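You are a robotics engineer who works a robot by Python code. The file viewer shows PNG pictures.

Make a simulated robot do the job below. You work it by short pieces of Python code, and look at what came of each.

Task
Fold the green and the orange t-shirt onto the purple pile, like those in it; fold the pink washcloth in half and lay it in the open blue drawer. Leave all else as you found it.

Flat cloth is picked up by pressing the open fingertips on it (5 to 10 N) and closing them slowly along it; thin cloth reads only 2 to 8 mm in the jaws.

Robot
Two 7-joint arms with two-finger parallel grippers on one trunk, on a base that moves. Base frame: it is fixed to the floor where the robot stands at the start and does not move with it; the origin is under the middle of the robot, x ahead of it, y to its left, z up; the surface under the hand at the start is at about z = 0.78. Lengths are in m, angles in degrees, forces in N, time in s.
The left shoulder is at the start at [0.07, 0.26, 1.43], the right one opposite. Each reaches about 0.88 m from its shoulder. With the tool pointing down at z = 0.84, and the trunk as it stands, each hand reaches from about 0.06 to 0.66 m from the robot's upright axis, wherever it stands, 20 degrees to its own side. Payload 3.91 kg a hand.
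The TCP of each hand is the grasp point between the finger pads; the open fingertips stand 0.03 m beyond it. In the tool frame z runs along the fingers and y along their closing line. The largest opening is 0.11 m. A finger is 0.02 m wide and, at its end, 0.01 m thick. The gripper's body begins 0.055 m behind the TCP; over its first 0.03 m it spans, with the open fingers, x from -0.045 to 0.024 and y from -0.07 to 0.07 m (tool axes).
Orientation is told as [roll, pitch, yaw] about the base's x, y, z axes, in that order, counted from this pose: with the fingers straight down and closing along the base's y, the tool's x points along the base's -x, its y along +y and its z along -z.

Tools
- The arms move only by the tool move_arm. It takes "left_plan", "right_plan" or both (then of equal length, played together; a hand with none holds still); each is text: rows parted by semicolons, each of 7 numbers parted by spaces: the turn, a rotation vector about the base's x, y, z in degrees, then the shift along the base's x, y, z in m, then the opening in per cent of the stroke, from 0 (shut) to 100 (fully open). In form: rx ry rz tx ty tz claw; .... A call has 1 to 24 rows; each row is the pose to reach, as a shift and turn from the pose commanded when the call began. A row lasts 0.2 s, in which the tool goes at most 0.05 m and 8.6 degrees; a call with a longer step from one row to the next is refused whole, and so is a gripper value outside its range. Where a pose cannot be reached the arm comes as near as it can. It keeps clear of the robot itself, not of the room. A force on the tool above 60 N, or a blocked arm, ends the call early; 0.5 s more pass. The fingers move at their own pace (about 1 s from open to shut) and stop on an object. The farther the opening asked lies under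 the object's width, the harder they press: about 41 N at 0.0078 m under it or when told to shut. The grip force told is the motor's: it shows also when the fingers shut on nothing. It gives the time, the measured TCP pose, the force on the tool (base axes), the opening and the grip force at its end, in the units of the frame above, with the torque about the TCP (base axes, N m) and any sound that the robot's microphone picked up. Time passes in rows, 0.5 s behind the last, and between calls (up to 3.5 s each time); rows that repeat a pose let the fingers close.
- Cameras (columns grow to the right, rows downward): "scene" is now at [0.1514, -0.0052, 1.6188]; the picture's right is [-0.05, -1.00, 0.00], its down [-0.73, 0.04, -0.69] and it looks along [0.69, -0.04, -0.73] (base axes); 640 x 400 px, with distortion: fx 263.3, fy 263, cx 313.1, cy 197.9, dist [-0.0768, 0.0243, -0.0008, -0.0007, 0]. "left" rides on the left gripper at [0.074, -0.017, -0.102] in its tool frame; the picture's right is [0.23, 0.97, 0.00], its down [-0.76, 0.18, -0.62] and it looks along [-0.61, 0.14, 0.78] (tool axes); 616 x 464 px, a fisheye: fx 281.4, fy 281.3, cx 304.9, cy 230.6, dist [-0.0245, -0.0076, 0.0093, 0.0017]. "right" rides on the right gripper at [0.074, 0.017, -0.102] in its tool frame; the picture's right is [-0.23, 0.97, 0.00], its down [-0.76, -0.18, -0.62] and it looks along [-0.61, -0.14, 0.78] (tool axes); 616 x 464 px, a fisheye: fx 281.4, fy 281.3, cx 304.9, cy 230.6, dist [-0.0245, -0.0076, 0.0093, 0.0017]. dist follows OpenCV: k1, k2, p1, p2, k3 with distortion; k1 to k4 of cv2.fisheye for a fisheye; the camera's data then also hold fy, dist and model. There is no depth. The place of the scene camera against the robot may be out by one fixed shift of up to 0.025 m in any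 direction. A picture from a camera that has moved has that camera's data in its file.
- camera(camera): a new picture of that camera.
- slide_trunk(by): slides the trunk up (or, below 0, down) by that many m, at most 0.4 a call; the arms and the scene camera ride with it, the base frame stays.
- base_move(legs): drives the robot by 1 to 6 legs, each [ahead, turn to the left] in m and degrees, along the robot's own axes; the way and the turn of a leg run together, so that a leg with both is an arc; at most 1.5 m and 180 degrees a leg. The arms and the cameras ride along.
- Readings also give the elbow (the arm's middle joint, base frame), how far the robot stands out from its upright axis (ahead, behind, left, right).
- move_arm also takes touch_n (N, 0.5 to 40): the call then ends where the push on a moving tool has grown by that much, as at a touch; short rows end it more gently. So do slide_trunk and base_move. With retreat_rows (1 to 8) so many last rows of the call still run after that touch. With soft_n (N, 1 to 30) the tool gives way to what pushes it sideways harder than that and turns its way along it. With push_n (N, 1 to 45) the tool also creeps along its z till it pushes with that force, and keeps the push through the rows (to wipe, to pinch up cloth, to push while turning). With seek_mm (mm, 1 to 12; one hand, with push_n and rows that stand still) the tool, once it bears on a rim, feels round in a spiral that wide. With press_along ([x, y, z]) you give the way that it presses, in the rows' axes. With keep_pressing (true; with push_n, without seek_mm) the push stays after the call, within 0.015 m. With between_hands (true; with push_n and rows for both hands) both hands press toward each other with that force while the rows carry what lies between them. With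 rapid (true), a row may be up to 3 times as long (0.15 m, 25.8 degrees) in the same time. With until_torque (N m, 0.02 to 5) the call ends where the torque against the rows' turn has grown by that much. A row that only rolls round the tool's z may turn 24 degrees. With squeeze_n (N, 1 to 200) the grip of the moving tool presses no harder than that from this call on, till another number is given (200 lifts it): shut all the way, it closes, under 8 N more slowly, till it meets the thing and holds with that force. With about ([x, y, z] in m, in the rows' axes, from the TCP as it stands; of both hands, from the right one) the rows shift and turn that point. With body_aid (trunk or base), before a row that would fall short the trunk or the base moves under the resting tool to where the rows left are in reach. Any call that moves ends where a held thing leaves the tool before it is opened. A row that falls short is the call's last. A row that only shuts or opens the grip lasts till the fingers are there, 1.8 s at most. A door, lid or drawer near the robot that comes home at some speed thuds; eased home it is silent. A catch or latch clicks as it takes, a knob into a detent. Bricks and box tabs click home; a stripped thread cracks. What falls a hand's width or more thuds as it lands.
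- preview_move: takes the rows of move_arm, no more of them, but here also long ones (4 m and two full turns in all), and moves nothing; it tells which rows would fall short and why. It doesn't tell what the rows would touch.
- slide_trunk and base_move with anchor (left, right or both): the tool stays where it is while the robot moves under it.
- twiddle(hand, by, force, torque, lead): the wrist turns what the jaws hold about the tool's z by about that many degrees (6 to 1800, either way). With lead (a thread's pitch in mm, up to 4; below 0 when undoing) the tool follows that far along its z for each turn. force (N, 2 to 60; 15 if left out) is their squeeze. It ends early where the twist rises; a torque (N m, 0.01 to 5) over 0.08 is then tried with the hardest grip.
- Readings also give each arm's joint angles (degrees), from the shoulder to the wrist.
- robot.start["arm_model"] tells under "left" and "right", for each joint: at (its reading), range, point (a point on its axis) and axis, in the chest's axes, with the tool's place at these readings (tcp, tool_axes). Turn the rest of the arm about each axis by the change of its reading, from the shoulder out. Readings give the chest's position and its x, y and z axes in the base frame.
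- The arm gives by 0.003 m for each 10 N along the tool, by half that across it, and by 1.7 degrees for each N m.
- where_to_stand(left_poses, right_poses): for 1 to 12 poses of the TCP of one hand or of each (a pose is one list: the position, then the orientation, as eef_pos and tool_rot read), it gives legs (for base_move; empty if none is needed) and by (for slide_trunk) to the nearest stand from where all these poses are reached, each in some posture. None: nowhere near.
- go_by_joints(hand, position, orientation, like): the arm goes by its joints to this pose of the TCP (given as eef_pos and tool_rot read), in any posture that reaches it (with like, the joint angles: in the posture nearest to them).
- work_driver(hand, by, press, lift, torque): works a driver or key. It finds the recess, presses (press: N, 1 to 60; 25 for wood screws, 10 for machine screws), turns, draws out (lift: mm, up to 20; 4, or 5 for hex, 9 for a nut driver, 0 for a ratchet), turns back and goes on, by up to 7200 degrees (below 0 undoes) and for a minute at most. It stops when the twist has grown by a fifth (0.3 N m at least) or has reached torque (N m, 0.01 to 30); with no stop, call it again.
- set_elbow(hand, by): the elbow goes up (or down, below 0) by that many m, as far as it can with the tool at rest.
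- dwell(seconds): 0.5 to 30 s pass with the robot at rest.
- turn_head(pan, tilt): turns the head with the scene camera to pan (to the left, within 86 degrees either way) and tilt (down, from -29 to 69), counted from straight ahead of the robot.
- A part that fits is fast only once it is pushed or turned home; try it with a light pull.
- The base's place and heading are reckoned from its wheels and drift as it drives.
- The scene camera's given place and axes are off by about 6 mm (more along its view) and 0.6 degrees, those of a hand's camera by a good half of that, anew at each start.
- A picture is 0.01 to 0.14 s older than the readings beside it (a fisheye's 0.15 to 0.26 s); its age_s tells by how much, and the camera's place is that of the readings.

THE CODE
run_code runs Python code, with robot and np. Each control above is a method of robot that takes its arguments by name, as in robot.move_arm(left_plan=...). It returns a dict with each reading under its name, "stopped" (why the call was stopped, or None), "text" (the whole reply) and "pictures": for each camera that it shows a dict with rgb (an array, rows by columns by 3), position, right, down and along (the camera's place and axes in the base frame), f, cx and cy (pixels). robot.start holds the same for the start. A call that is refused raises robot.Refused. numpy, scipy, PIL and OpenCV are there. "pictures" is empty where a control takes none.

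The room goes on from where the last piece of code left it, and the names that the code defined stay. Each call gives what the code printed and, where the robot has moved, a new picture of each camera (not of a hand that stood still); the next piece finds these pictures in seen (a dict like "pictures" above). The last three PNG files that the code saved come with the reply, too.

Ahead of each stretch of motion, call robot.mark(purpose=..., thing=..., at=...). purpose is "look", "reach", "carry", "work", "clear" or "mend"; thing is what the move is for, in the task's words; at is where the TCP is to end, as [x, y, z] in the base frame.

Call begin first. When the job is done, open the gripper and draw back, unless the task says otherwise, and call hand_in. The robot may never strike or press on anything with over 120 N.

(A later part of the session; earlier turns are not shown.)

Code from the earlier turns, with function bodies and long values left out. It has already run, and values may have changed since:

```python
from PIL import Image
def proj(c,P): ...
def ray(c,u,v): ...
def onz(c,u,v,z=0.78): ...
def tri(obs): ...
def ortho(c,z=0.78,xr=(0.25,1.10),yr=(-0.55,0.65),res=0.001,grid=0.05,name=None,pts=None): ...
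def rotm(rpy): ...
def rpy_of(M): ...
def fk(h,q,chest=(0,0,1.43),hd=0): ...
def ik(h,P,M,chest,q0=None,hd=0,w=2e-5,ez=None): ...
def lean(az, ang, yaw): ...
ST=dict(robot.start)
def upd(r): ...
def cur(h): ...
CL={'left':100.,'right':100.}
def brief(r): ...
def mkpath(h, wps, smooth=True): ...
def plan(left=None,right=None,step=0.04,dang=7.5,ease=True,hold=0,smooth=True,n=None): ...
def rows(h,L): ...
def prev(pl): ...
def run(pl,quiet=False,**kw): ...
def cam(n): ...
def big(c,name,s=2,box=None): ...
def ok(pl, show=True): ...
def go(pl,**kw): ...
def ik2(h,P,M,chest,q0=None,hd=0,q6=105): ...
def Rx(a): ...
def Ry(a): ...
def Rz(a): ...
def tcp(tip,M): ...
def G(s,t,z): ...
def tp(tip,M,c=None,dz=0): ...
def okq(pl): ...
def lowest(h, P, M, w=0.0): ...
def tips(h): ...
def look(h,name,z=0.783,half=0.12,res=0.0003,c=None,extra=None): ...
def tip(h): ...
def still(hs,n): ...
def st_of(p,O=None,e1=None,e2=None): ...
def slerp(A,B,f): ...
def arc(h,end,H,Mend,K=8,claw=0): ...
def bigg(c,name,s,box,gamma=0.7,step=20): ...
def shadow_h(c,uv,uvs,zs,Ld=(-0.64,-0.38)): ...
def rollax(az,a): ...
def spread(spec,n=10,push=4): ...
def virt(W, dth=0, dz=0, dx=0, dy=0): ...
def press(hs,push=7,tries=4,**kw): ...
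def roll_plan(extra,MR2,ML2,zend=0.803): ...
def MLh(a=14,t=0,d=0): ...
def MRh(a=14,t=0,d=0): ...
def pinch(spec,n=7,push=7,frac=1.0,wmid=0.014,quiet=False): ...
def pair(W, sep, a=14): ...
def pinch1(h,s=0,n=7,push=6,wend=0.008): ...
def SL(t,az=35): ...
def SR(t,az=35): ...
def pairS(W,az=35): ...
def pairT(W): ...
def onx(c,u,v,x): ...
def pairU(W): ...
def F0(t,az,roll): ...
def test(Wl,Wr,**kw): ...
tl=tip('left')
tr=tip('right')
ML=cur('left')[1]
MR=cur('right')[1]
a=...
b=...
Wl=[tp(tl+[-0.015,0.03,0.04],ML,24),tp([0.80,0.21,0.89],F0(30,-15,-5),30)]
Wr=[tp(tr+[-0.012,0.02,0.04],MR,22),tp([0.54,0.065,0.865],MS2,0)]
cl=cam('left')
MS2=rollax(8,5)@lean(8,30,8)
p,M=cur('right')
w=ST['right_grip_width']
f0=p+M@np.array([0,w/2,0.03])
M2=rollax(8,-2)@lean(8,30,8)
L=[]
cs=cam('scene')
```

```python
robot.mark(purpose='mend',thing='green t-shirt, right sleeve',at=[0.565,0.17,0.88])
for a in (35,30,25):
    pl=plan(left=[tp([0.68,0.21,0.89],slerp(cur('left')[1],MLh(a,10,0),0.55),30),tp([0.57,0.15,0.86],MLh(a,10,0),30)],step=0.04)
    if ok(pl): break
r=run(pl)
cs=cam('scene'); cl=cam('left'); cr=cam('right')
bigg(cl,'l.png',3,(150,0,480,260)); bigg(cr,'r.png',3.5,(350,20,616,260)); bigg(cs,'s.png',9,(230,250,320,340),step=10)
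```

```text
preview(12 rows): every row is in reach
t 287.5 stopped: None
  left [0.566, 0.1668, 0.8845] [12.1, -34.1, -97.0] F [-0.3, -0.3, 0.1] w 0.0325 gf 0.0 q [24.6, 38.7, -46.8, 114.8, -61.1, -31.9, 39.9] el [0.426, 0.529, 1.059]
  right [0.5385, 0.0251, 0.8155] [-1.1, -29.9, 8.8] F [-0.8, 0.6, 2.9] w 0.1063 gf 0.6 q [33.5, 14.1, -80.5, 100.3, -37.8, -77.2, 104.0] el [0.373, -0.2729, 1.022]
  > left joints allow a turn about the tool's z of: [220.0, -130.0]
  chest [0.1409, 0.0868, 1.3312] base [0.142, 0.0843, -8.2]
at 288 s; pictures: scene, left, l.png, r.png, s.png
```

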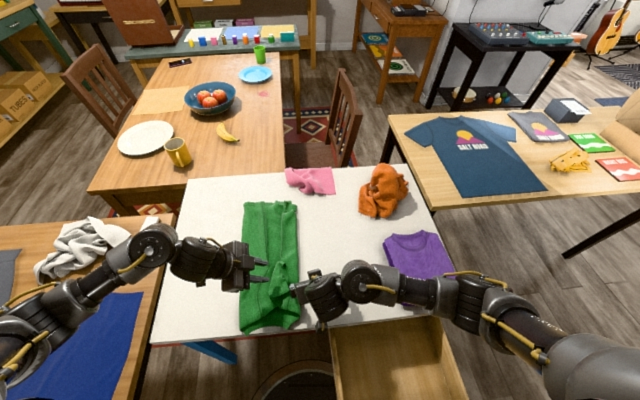

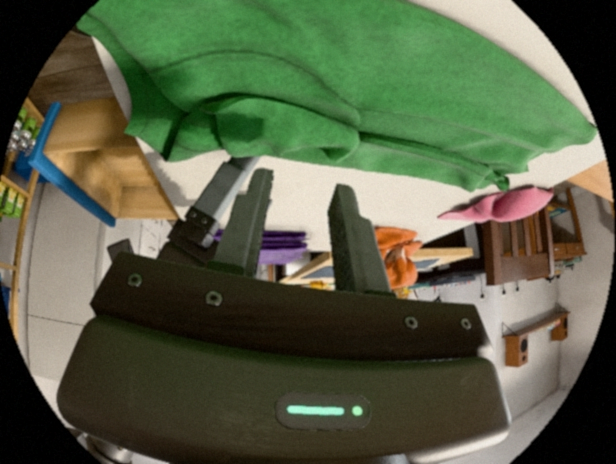

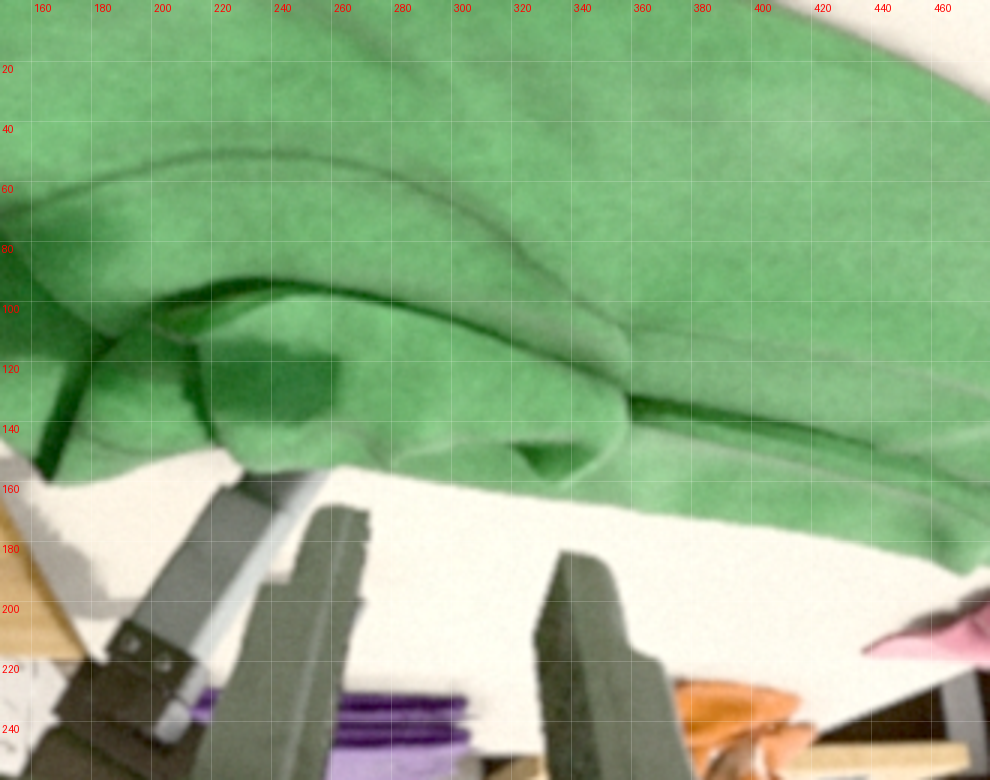

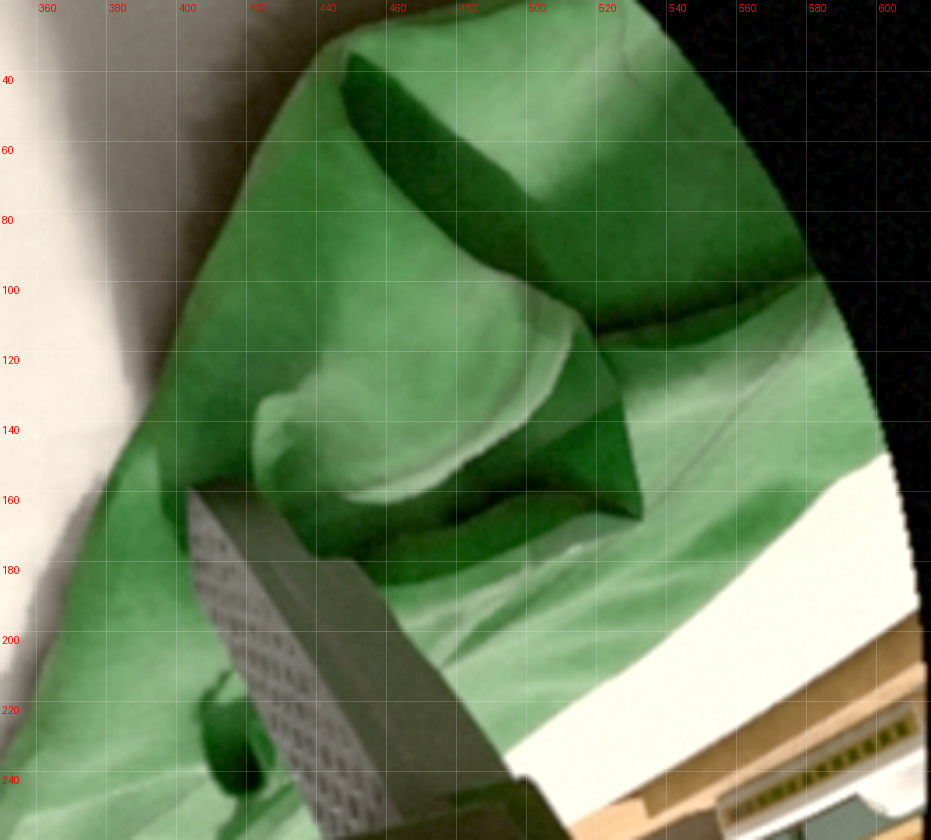

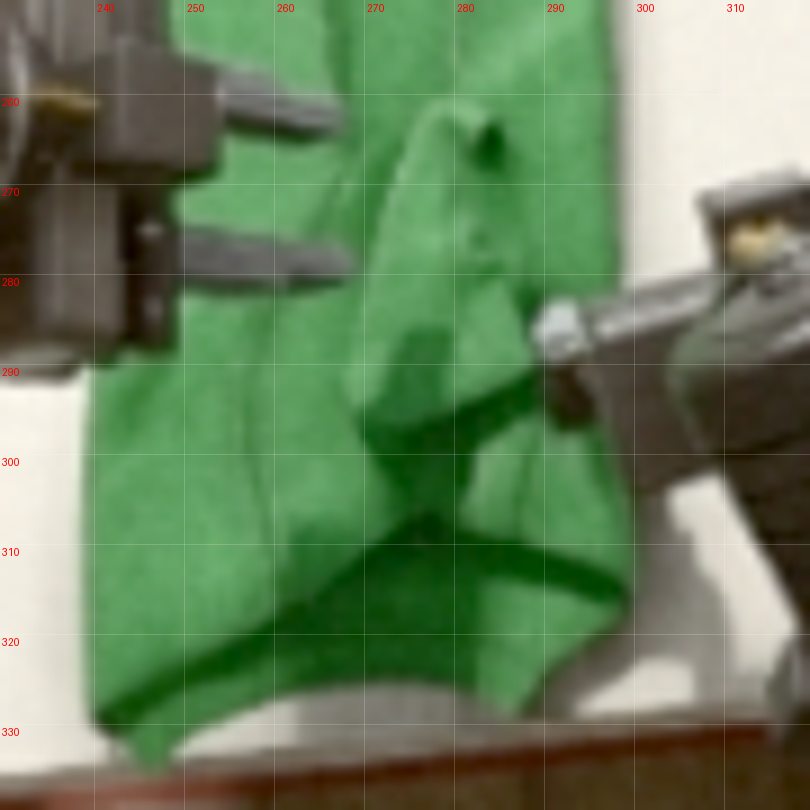

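```python
print(tri([(cs,269,295.5),(cl,212,114),(cr,533,168)]))
print(tri([(cs,288.5,289.5),(cl,231,156)]))
print(tri([(cs,284,262),(cl,337,160)]))
print(tri([(cs,284,279),(cl,277,152)]))
print(tips('right'))
```

```text
(array([0.516, 0.148, 0.809]), [array([0.7, 0.7]), array([ 3.5, -1.9]), array([3.1, 2.7])])
(array([0.525, 0.097, 0.812]), [array([-0.1,  0.4]), array([1.3, 0.6])])
(array([0.606, 0.103, 0.813]), [array([0., 0.]), array([0.1, 0. ])])
(array([0.558, 0.107, 0.812]), [array([ 0. , -0.3]), array([-1. , -0.5])])
[array([0.554, 0.081, 0.794]), array([0.537, 0.078, 0.784]), array([0.536, 0.088, 0.783]), array([0.553, 0.091, 0.793]), array([ 0.57 , -0.024,  0.795]), array([ 0.552, -0.027,  0.785]), array([ 0.554, -0.037,  0.786]), array([ 0.571, -0.034,  0.796])]
at 288 s; pictures: none, as the robot has not moved
```

```python
robot.mark(purpose='mend',thing='green t-shirt, right sleeve',at=[0.568,0.22,0.83])
Mq=MLh(35,0,0)
W=[tp([0.568,0.108,0.83],Mq,20),tp([0.568,0.100,0.811],Mq,20),tp([0.568,0.115,0.808],Mq,20),tp([0.567,0.16,0.806],Mq,20),tp([0.566,0.205,0.802],Mq,20)]
pl=plan(left=W,step=0.016,hold=1)
r=go(pl)
cs=cam('scene'); cl=cam('left'); cr=cam('right')
bigg(cl,'l.png',3,(150,0,480,260)); bigg(cr,'r.png',3.5,(350,20,616,260)); bigg(cs,'s.png',9,(230,250,320,340),step=10)
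```

```text
t 290.7 stopped: None
  left [0.5662, 0.2222, 0.8266] [0.2, -35.0, -90.2] F [-0.3, -0.5, 0.2] w 0.0224 gf 0.0 q [22.1, 42.1, -46.1, 101.1, -60.0, -17.6, 32.0] el [0.411, 0.55, 1.065]
  right [0.5385, 0.025, 0.8155] [-1.1, -29.9, 8.8] F [-0.7, 1.0, 3.0] w 0.1066 gf 0.5 q [33.5, 14.1, -80.5, 100.3, -37.8, -77.2, 104.0] el [0.373, -0.2729, 1.022]
  > left joints allow a turn about the tool's z of: [210.0, -140.0]
  chest [0.1408, 0.0867, 1.3312] base [0.142, 0.0843, -8.2]
at 291 s; pictures: scene, left, l.png, r.png, s.png
```

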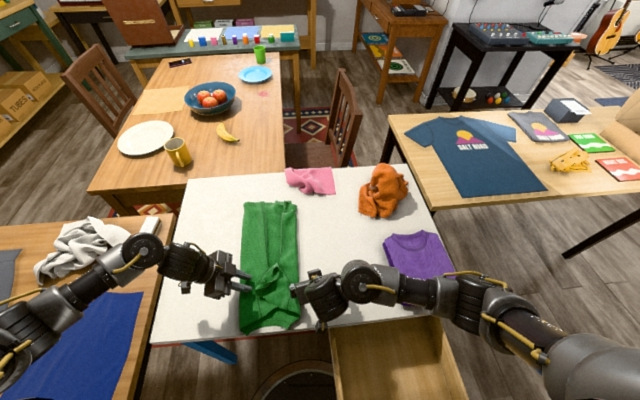

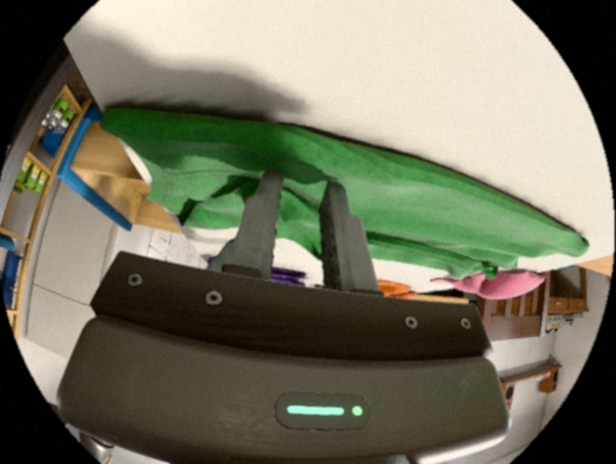

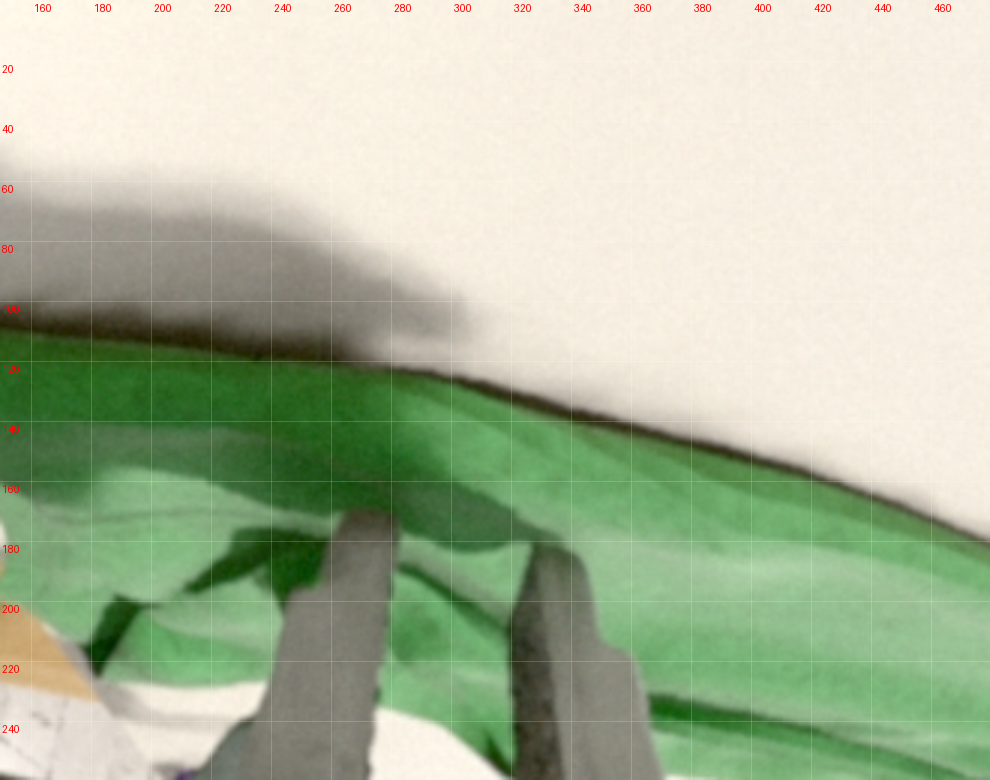

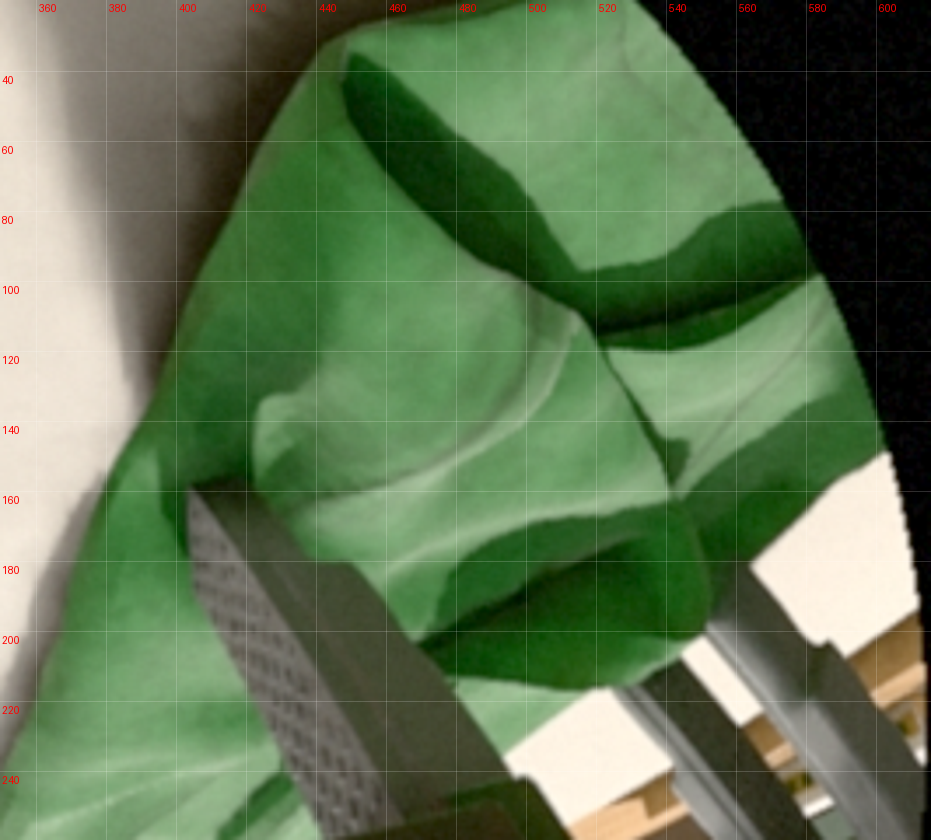

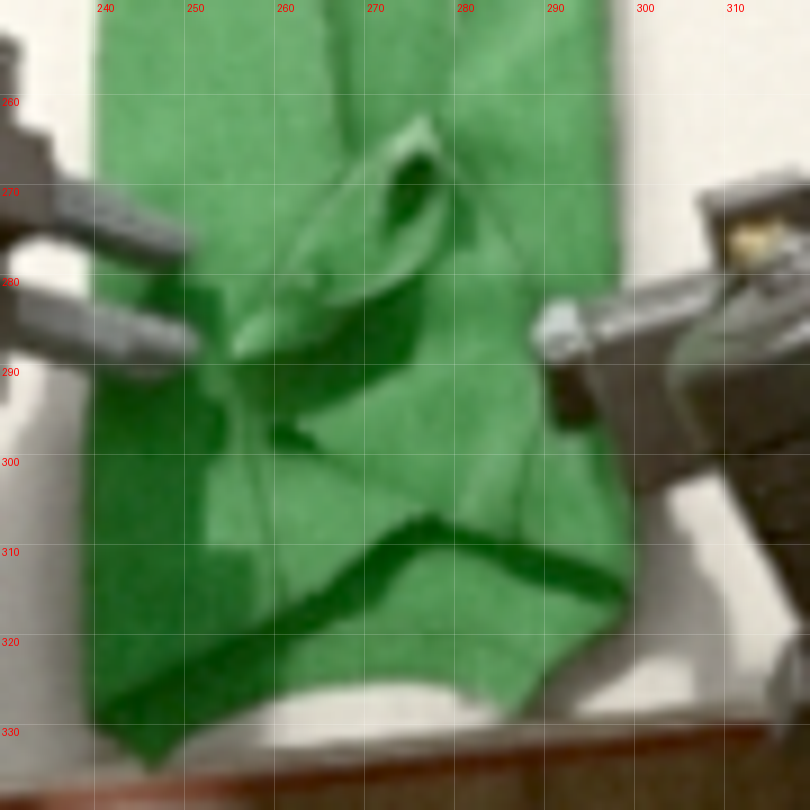

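```python
Mq2=MLh(22,0,-28)
W=[tp([0.566,0.20,0.832],slerp(Mq,Mq2,0.3),20),tp([0.553,0.15,0.845],slerp(Mq,Mq2,0.85),20),tp([0.542,0.124,0.825],Mq2,20),tp([0.543,0.125,0.804],Mq2,20),tp([0.562,0.155,0.801],Mq2,20),tp([0.59,0.20,0.797],Mq2,20)]
pl=plan(left=W,step=0.018,hold=1)
r=go(pl)
cs=cam('scene'); cl=cam('left'); cr=cam('right')
bigg(cr,'r.png',3.5,(350,20,616,260)); bigg(cs,'s.png',9,(230,250,320,340),step=10)
```

```text
t 294.5 stopped: None
  left [0.5954, 0.2108, 0.8245] [-0.2, -22.4, -117.8] F [-0.6, -0.2, 0.1] w 0.0224 gf 0.1 q [50.6, 36.1, -78.4, 90.2, -65.8, -10.6, 23.6] el [0.527, 0.494, 1.13]
  right [0.5385, 0.0248, 0.8155] [-1.1, -29.9, 8.8] F [-0.6, 0.8, 3.2] w 0.1066 gf 0.3 q [33.5, 14.1, -80.4, 100.4, -37.9, -77.3, 104.0] el [0.373, -0.2729, 1.022]
  > left joints allow a turn about the tool's z of: [210.0, -150.0]
  chest [0.1408, 0.0867, 1.3309] base [0.142, 0.0843, -8.2]
at 295 s; pictures: scene, left, r.png, s.png
```

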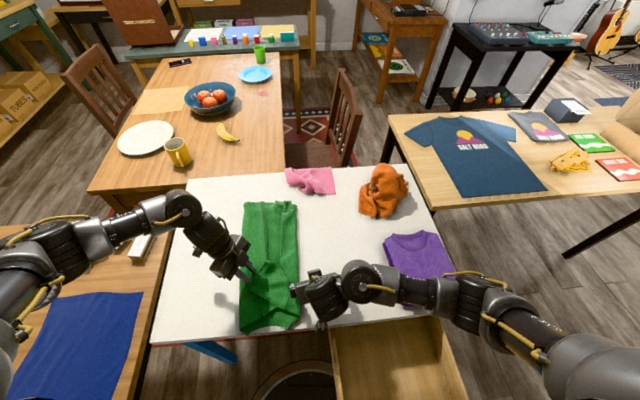

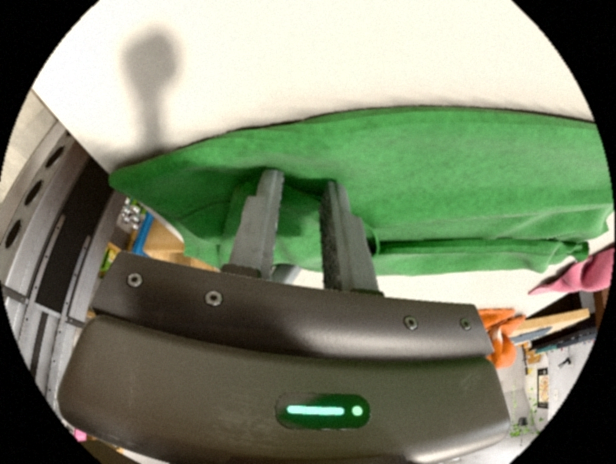

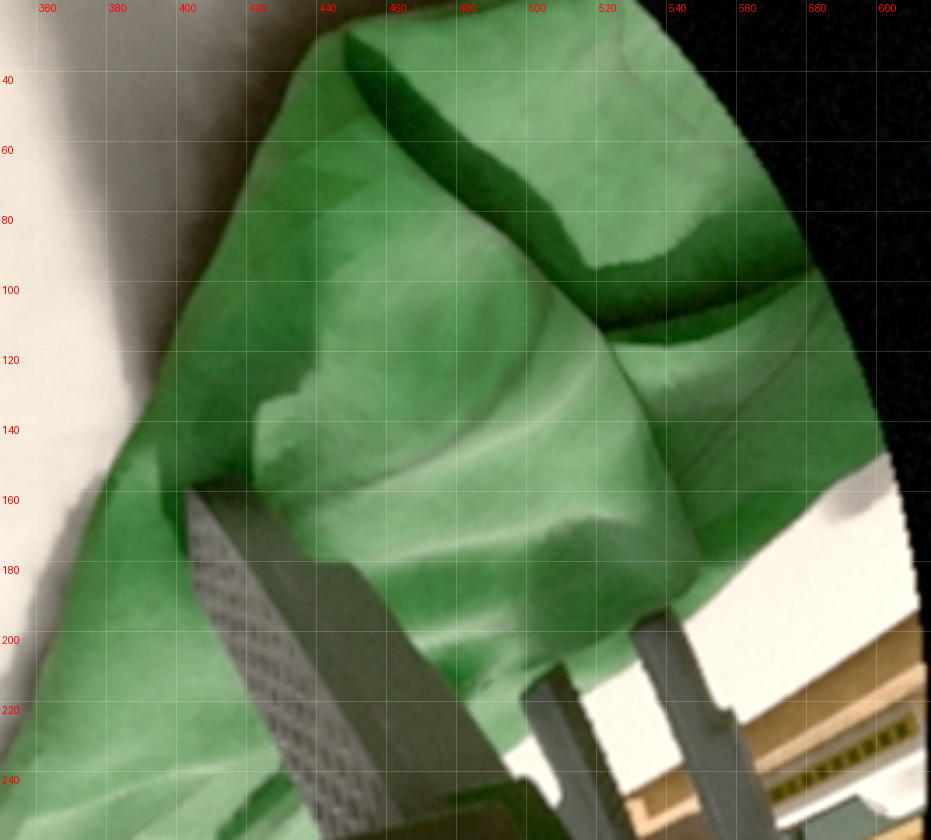

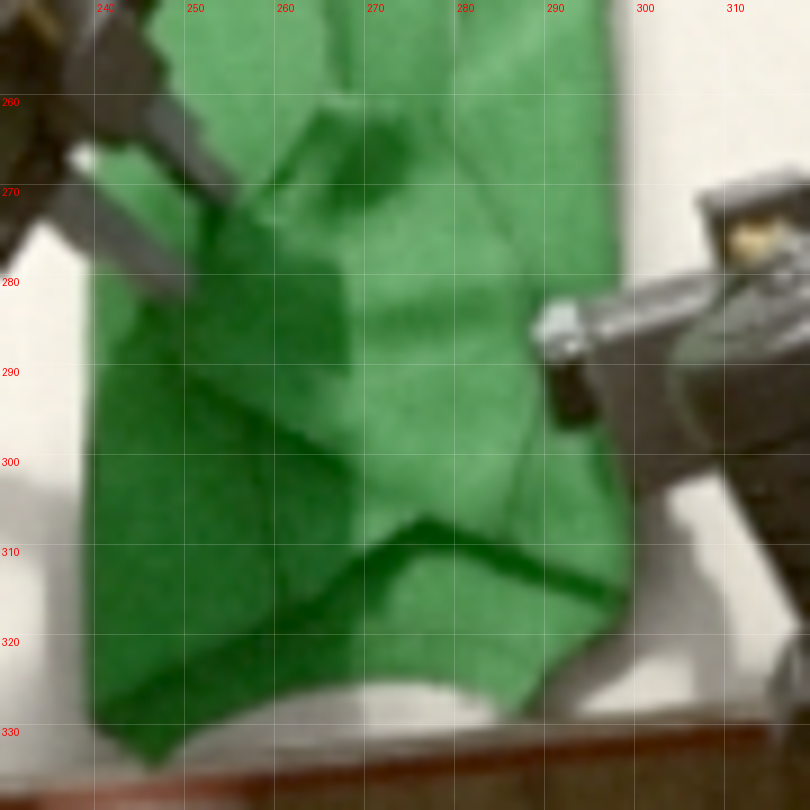

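```python
tl=tip('left'); tr=tip('right'); ML=cur('left')[1]; MR=cur('right')[1]
def C2(t,az,extra=0): return Ry(-extra)@lean(az,t,az)
for dth,dz in ((0,0),(8,0),(8,0.04)):
    Wl=[tp([0.72,0.23,0.88],slerp(ML,C2(32,-40),0.6),36),tp([0.84,0.215,0.85],C2(32,-40),36),tp([0.845,0.218,0.783],C2(32,-40),36),tp([0.77,0.21,0.92],C2(32,-40,8),0),tp([0.645,0.215,0.96],C2(32,-40,15),0),tp([0.52,0.215,0.90],C2(32,-40,20),0),tp([0.465,0.22,0.81],C2(32,-40,22),0)]
    Wr=[tp([0.68,0.03,0.88],slerp(MR,C2(32,40),0.6),50),tp([0.825,0.06,0.85],C2(32,40),36),tp([0.83,0.06,0.783],C2(32,40),36),tp([0.76,0.075,0.92],C2(32,40,8),0),tp([0.645,0.08,0.96],C2(32,40,15),0),tp([0.52,0.08,0.90],C2(32,40,20),0),tp([0.465,0.085,0.81],C2(32,40,22),0)]
    print(dth,dz); test(Wl,Wr,dth=dth,dz=dz)
```

```text
0 0
preview(31 rows): every row is in reach
8 0
preview(29 rows): every row is in reach
8 0.04
preview(29 rows): right hand would fall short: row 7, 8, 9, 10, 11, 12, 13, 14, 15, 16, 17 (row 7: the arm would meet the robot's body; short by 0.03 m and 2.0 degrees; another posture of the arm reaches the last pose; with body_aid the robot looks for a place from which the rows are in reach)
at 295 s; pictures: scene
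```

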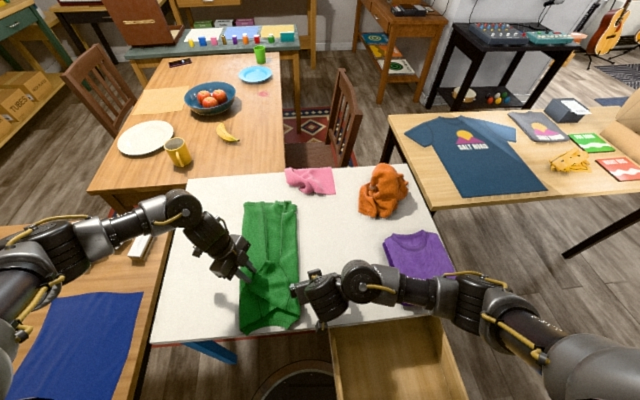

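```python
robot.mark(purpose='reach',thing='green t-shirt, hem corners',at=[0.83,0.225,0.87])
Wl=[tp(tl+[0.004,0.008,0.035],ML,22),tp([0.72,0.23,0.87],slerp(ML,C2(32,-40),0.6),32),tp([0.838,0.218,0.84],C2(32,-40),36)]
Wr=[tp(tr+[-0.004,-0.003,0.035],MR,96),tp([0.68,0.03,0.87],slerp(MR,C2(32,40),0.6),60),tp([0.822,0.055,0.84],C2(32,40),36)]
r=go(plan(left=Wl,right=Wr,step=0.04))
cs=cam('scene'); ortho(cs,z=0.79,xr=(0.35,0.95),yr=(-0.15,0.45),res=0.0007,name='s.png')
cl=look('left','l.png',z=0.787,half=0.1,res=0.00025,c=[0.81,0.17]); cr=look('right','r.png',z=0.787,half=0.1,res=0.00025,c=[0.81,0.10])
```

```text
t 297.6 stopped: None
  left [0.8249, 0.2275, 0.8656] [0.2, -31.8, -40.0] F [-0.4, -0.3, 0.3] w 0.0395 gf 0.2 q [50.5, 31.8, -62.5, 69.1, -45.6, -24.2, 67.9] el [0.539, 0.469, 1.129]
  right [0.8102, 0.0445, 0.8648] [-0.4, -31.9, 40.2] F [-0.3, -0.4, -0.5] w 0.0395 gf 0.0 q [53.0, -6.6, -49.9, 36.0, -40.7, -33.3, 38.1] el [0.489, -0.159, 1.123]
  > left joints allow a turn about the tool's z of: [290.0, -220.0]
  > right joints allow a turn about the tool's z of: [100.0, -290.0]
  chest [0.1409, 0.0867, 1.3322] base [0.142, 0.0843, -8.2]
at 298 s; pictures: scene, right, left, s.png, l.png, r.png
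```

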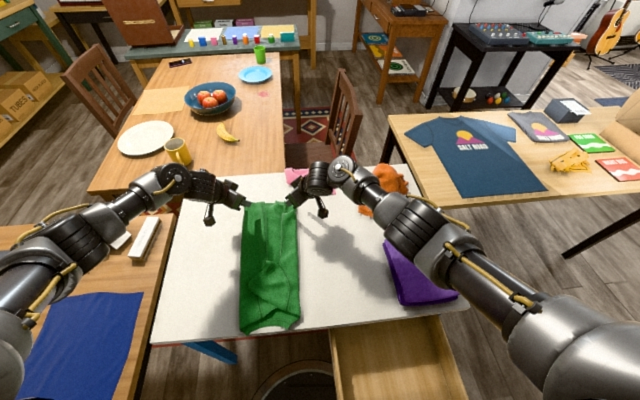

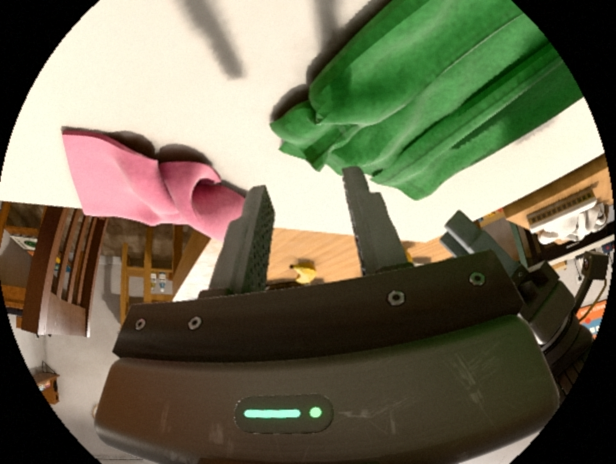

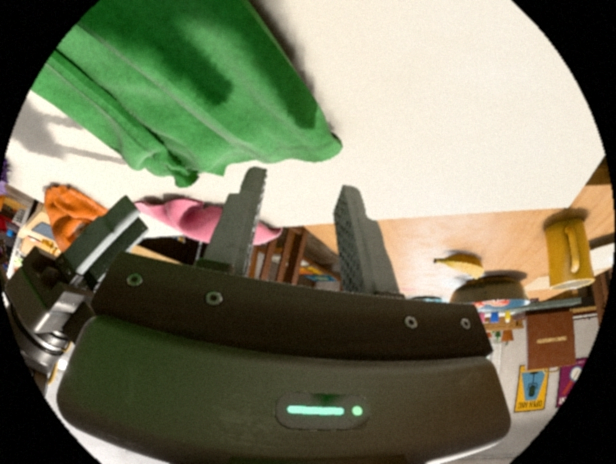

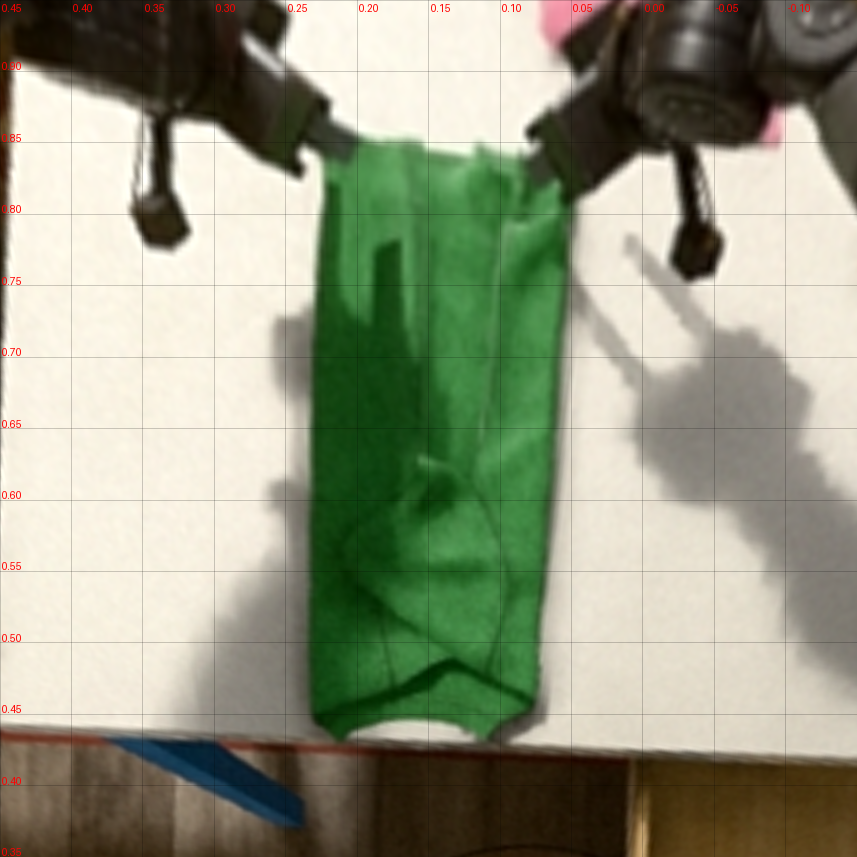

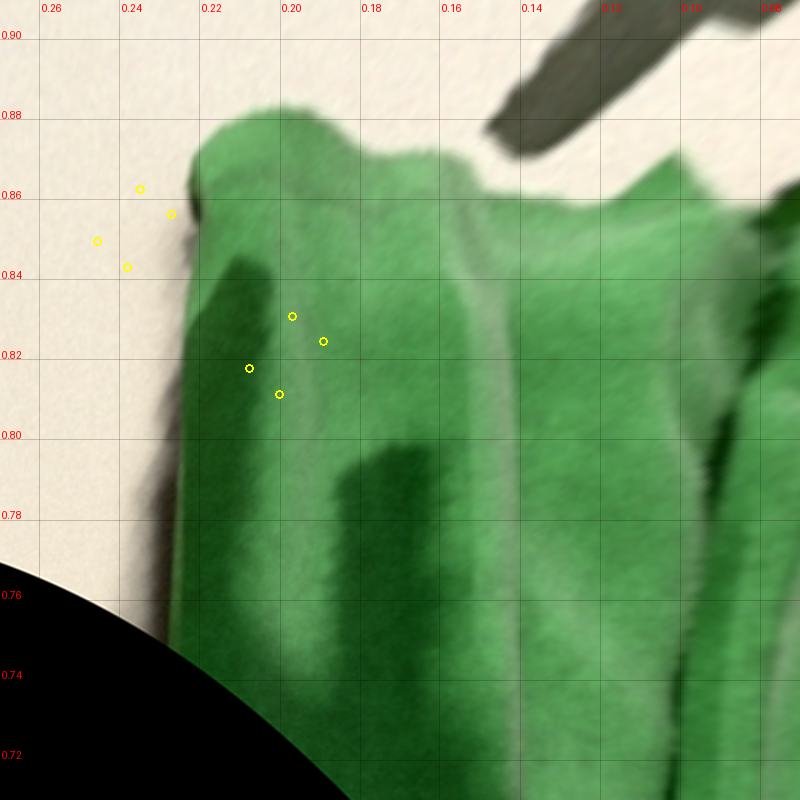

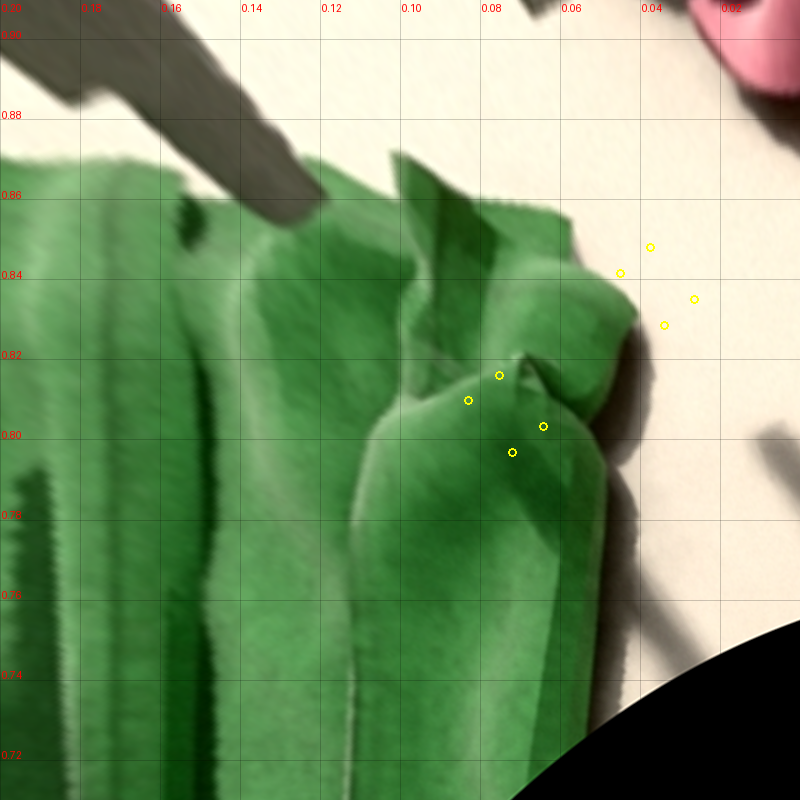

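```python
MLa=C2(32,-40); MRa=C2(32,40)
Wl=[tp([0.858,0.216,0.818],MLa,37),tp([0.862,0.215,0.793],MLa,37)]
Wr=[tp([0.842,0.059,0.82],MRa,42),tp([0.845,0.061,0.794],MRa,42)]
r=go(plan(left=Wl,right=Wr,step=0.025),quiet=True)
r=press(['left','right'],push=5.5)
cl=look('left','l0.png',z=0.786,half=0.07,res=0.00025); cr=look('right','r0.png',z=0.786,half=0.07,res=0.00025)
Image.fromarray(np.hstack([np.array(Image.open(n).convert('RGB'))[:555,:555] for n in('l0.png','r0.png')])).save('a.png')
```

```text
preview(4 rows): right hand would fall short: row 3, 4 (row 3: the arm is stretched; short by 0.009 m and 0.0 degrees; the last pose is in reach with the trunk moved by -0.15 m; with body_aid the robot looks for a place from which the rows are in reach)
Traceback (most recent call last):
  File "code120", line 4, in <module>
    r=go(plan(left=Wl,right=Wr,step=0.025),quiet=True)
  File "code8", line 11, in go
    if not ok(pl,False): raise RuntimeError('preview short')
                         ^^^^^^^^^^^^^^^^^^^^^^^^^^^^^^^^^^^
RuntimeError: preview short
at 298 s; pictures: scene
```

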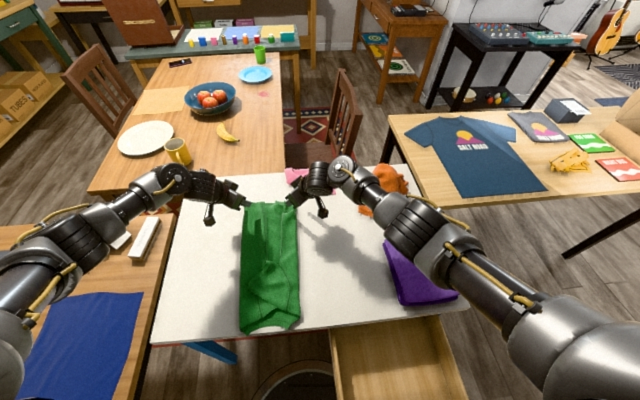

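```python
MLa=C2(32,-40); MRa=C2(37,38)
Wl=[tp([0.862,0.215,0.783],MLa,37),tp([0.77,0.21,0.92],C2(32,-40,8),0),tp([0.645,0.215,0.96],C2(32,-40,15),0),tp([0.52,0.215,0.90],C2(32,-40,20),0),tp([0.465,0.22,0.81],C2(32,-40,22),0)]
Wr=[tp([0.845,0.061,0.783],MRa,42),tp([0.76,0.075,0.92],C2(35,40,8),0),tp([0.645,0.08,0.96],C2(33,40,15),0),tp([0.52,0.08,0.90],C2(32,40,20),0),tp([0.465,0.085,0.81],C2(32,40,22),0)]
if test(Wl,Wr,dz=0.02):
    r=upd(robot.slide_trunk(by=-0.02))
    Wl=[tp([0.858,0.216,0.814],MLa,37),tp([0.862,0.215,0.793],MLa,37)]
    Wr=[tp([0.842,0.059,0.818],MRa,42),tp([0.846,0.062,0.795],MRa,42)]
    r=go(plan(left=Wl,right=Wr,step=0.025),quiet=True)
    r=press(['left','right'],push=5.5)
    cl=look('left','l0.png',z=0.786,half=0.07,res=0.00025); cr=look('right','r0.png',z=0.786,half=0.07,res=0.00025)
    Image.fromarray(np.hstack([np.array(Image.open(n).convert('RGB'))[:555,:555] for n in('l0.png','r0.png')])).save('a.png')
```

```text
preview(18 rows): left hand would fall short: row 15 (row 15: the arm would meet the robot's body; short by 0.017 m and 0.0 degrees; another posture of the arm reaches the last pose; with body_aid the robot looks for a place from which the rows are in reach)
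at 298 s; pictures: scene
```

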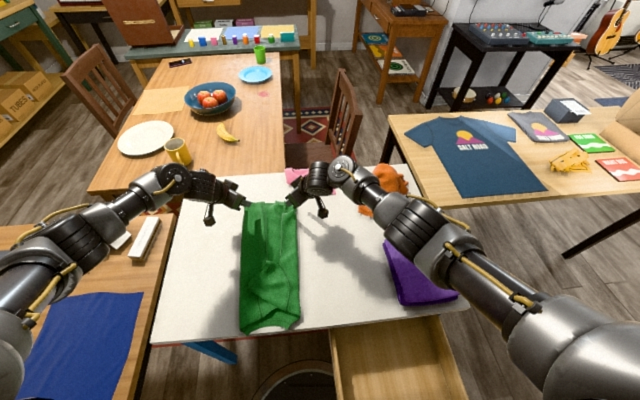

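```python
r=upd(robot.slide_trunk(by=-0.02))
Wl=[tp([0.858,0.216,0.814],MLa,37),tp([0.862,0.215,0.793],MLa,37)]
Wr=[tp([0.842,0.059,0.818],MRa,42),tp([0.846,0.062,0.795],MRa,42)]
r=go(plan(left=Wl,right=Wr,step=0.025),quiet=True)
r=press(['left','right'],push=5.5)
cl=look('left','l0.png',z=0.786,half=0.07,res=0.00025); cr=look('right','r0.png',z=0.786,half=0.07,res=0.00025)
Image.fromarray(np.hstack([np.array(Image.open(n).convert('RGB'))[:555,:555] for n in('l0.png','r0.png')])).save('a.png')
```

```text
press 1 [(array([0.862, 0.215, 0.79 ]), [0.6, 0.4, 4.4]), (array([0.846, 0.062, 0.79 ]), [-0.8, -0.4, 6.5])]
at 301 s; pictures: scene, right, left, l0.png, r0.png, a.png
```

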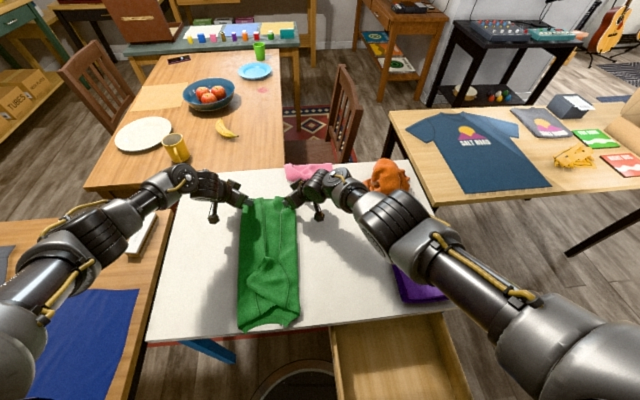

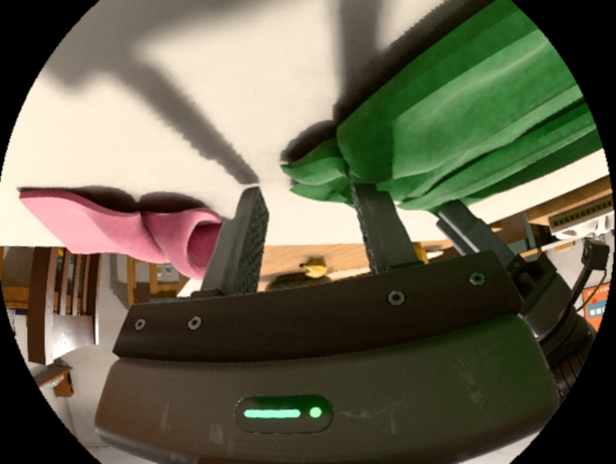

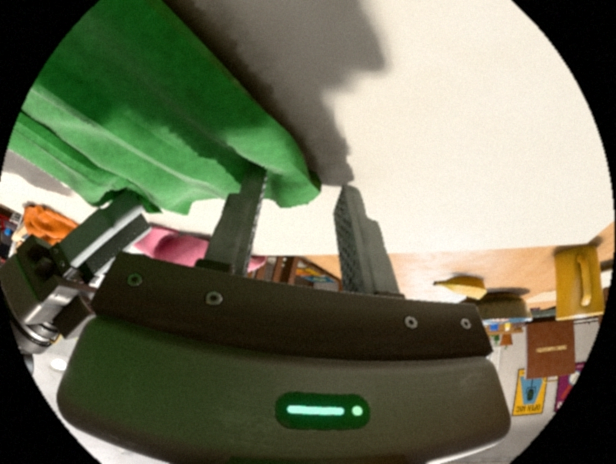

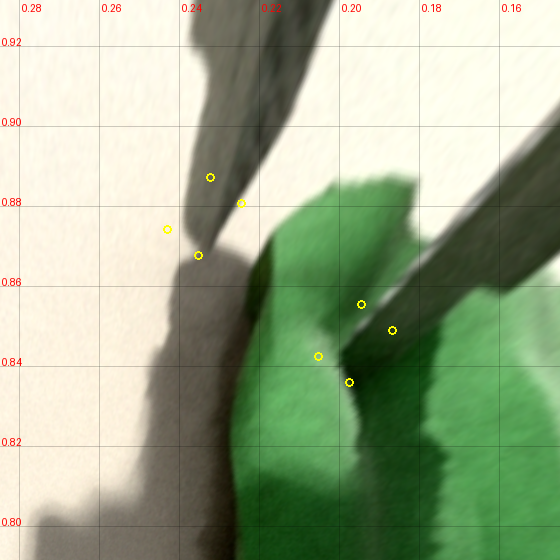

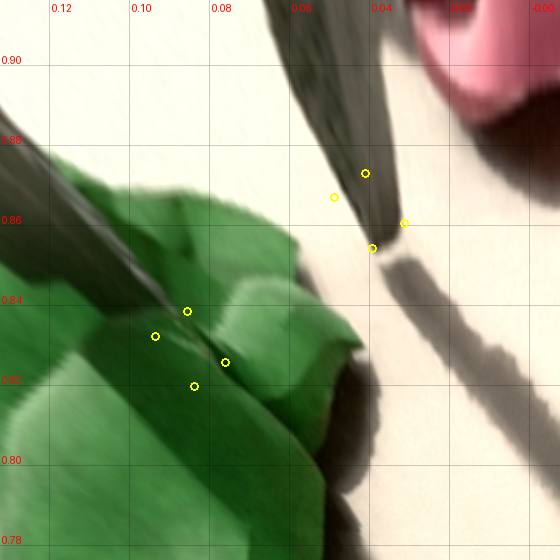

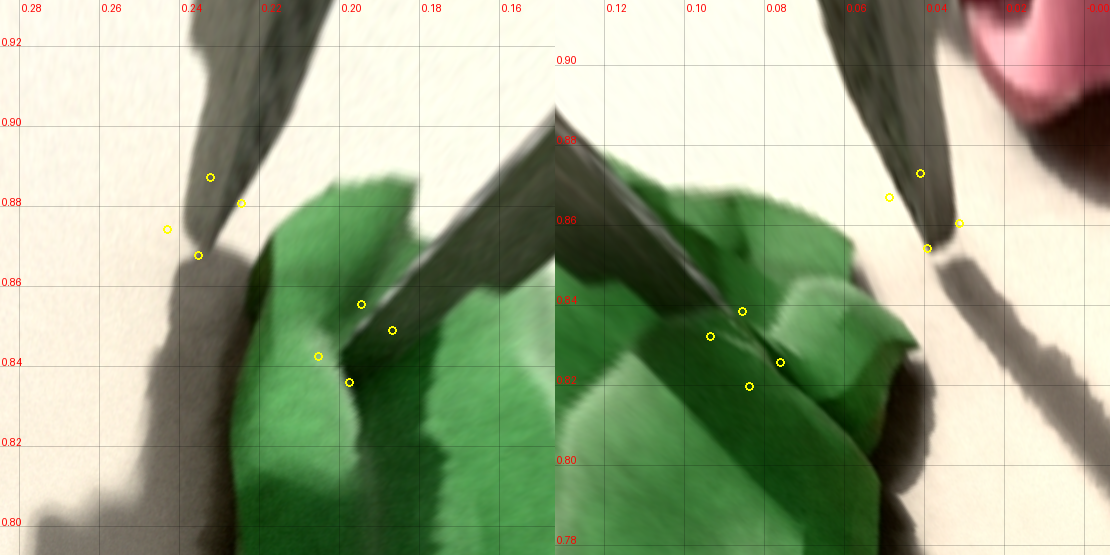

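```python
r=pinch({'left':-1,'right':1},n=7,push=5.5)
tl=tip('left'); tr=tip('right'); print(tl,tr)
robot.mark(purpose='work',thing='green t-shirt, fold in half',at=[0.78,0.22,0.9])
r=go(plan(left=[tp(tl+[-0.008,0.002,0.03],MLa,0),tp([0.805,0.206,0.868],C2(32,-40,6),0)],right=[tp(tr+[-0.004,-0.002,0.03],MRa,0),tp([0.795,0.072,0.868],C2(36,39,5),0)],step=0.025))
cs=cam('scene'); cl=cam('left'); cr=cam('right'); bigg(cs,'s.png',5,(200,150,340,340),step=10)
Image.fromarray(np.hstack([cl['rgb'][0:280,60:460],cr['rgb'][0:280,160:560]])).resize((1600,560),Image.BICUBIC).save('b.png')
```

```text
t 304.3 stopped: None
  left [0.8388, 0.2122, 0.8151] [-0.4, -32.3, -39.7] F [-1.0, -0.1, 4.7] w 0.0034 gf 41.1 q [50.6, 26.7, -64.1, 58.7, -41.0, -20.2, 62.7] el [0.545, 0.437, 1.099]
  right [0.8201, 0.0677, 0.8139] [0.3, -37.5, 37.7] F [0.3, -1.1, 6.3] w 0.0018 gf 40.7 q [59.4, -20.1, -62.7, 1.3, -29.3, -5.9, 37.9] el [0.497, -0.07, 1.147]
  > left joints allow a turn about the tool's z of: [290.0, -230.0]
  > right joints allow a turn about the tool's z of: [130.0, -230.0]
  chest [0.1396, 0.0866, 1.3107] base [0.142, 0.0843, -8.2]
[0.851 0.202 0.79 ] [0.834 0.079 0.79 ]
preview(5 rows): right hand would fall short: row 1, 2, 3, 4, 5 (row 1: joint 4 at its end (1 is at the shoulder); short by 0.011 m and 0.0 degrees; another posture of the arm reaches the last pose; with body_aid the robot looks for a place from which the rows are in reach)
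Traceback (most recent call last):
  File "code123", line 4, in <module>
    r=go(plan(left=[tp(tl+[-0.008,0.002,0.03],MLa,0),tp([0.805,0.206,0.868],C2(32,-40,6),0)],right=[tp(tr+[-0.004,-0.002,0.03],MRa,0),tp([0.795,0.072,0.868],C2(36,39,5),0)],step=0.025))
  File "code8", line 11, in go
    if not ok(pl,False): raise RuntimeError('preview short')
                         ^^^^^^^^^^^^^^^^^^^^^^^^^^^^^^^^^^^
RuntimeError: preview short
at 304 s; pictures: scene, right, left
```

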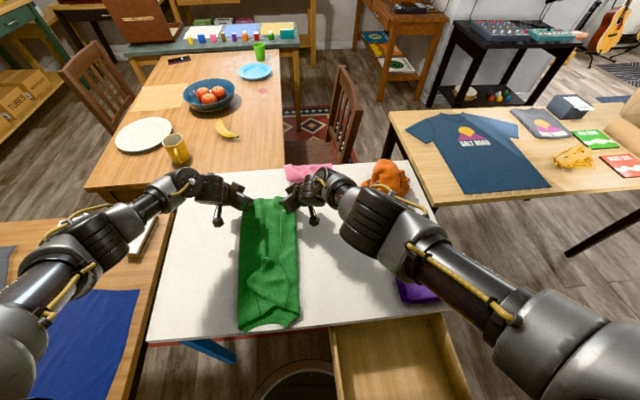

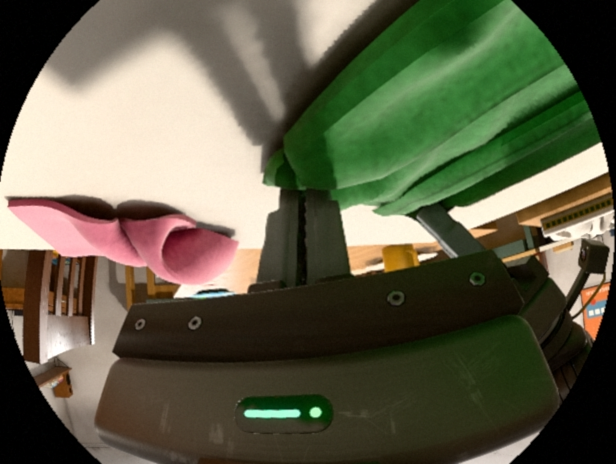

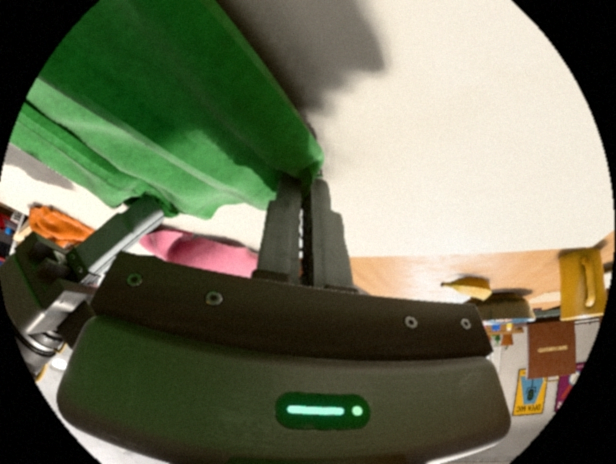

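```python
q=np.array(ST['right_joint angles'],float); ch=np.array(ST['chest position'])
for q4 in (-5,1.3,5,10,15,20,30):
    qq=q.copy(); qq[3]=q4; P,M,pts=fk('right',qq,ch,-8.2); print(q4,np.linalg.norm(pts[4]-pts[1]).round(4),np.linalg.norm(pts[5]-pts[1]).round(4),P.round(3))
tl=tip('left'); tr=tip('right')
for name,W in {'toward me':[tp(tr+[-0.01,0,0.005],MRa,0),tp(tr+[-0.04,0,0.04],MRa,0)],
  'less tilt':[tp(tr+[0,0,0.004],C2(34,38),0),tp(tr+[-0.002,0,0.012],C2(32,38),0),tp(tr+[-0.04,0,0.07],C2(34,38),0)],
  'up fast':[tp(tr+[-0.02,-0.005,0.04],MRa,0),tp(tr+[-0.05,-0.007,0.08],MRa,0)]}.items():
    print(name); ok({'right':W})
```

```text
-5 0.6072 0.6758 [0.809 0.024 0.789]
1.3 0.6111 0.6798 [0.82  0.068 0.813]
5 0.6126 0.6812 [0.824 0.093 0.829]
10 0.6137 0.682 [0.826 0.127 0.852]
15 0.6136 0.6815 [0.826 0.16  0.876]
20 0.6125 0.6797 [0.823 0.191 0.902]
30 0.6069 0.6724 [0.808 0.249 0.957]
toward me
preview(2 rows): right hand would fall short: row 1, 2 (row 1: joint 4 at its end (1 is at the shoulder); short by 0.011 m and 0.0 degrees; another posture of the arm reaches the last pose; with body_aid the robot looks for a place from which the rows are in reach)
less tilt
preview(3 rows): every row is in reach
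up fast
preview(2 rows): right hand would fall short: row 1, 2 (row 1: joint 4 at its end (1 is at the shoulder); short by 0.045 m and 1.0 degrees; another posture of the arm reaches the last pose; with body_aid the robot looks for a place from which the rows are in reach)
at 304 s; pictures: scene
```

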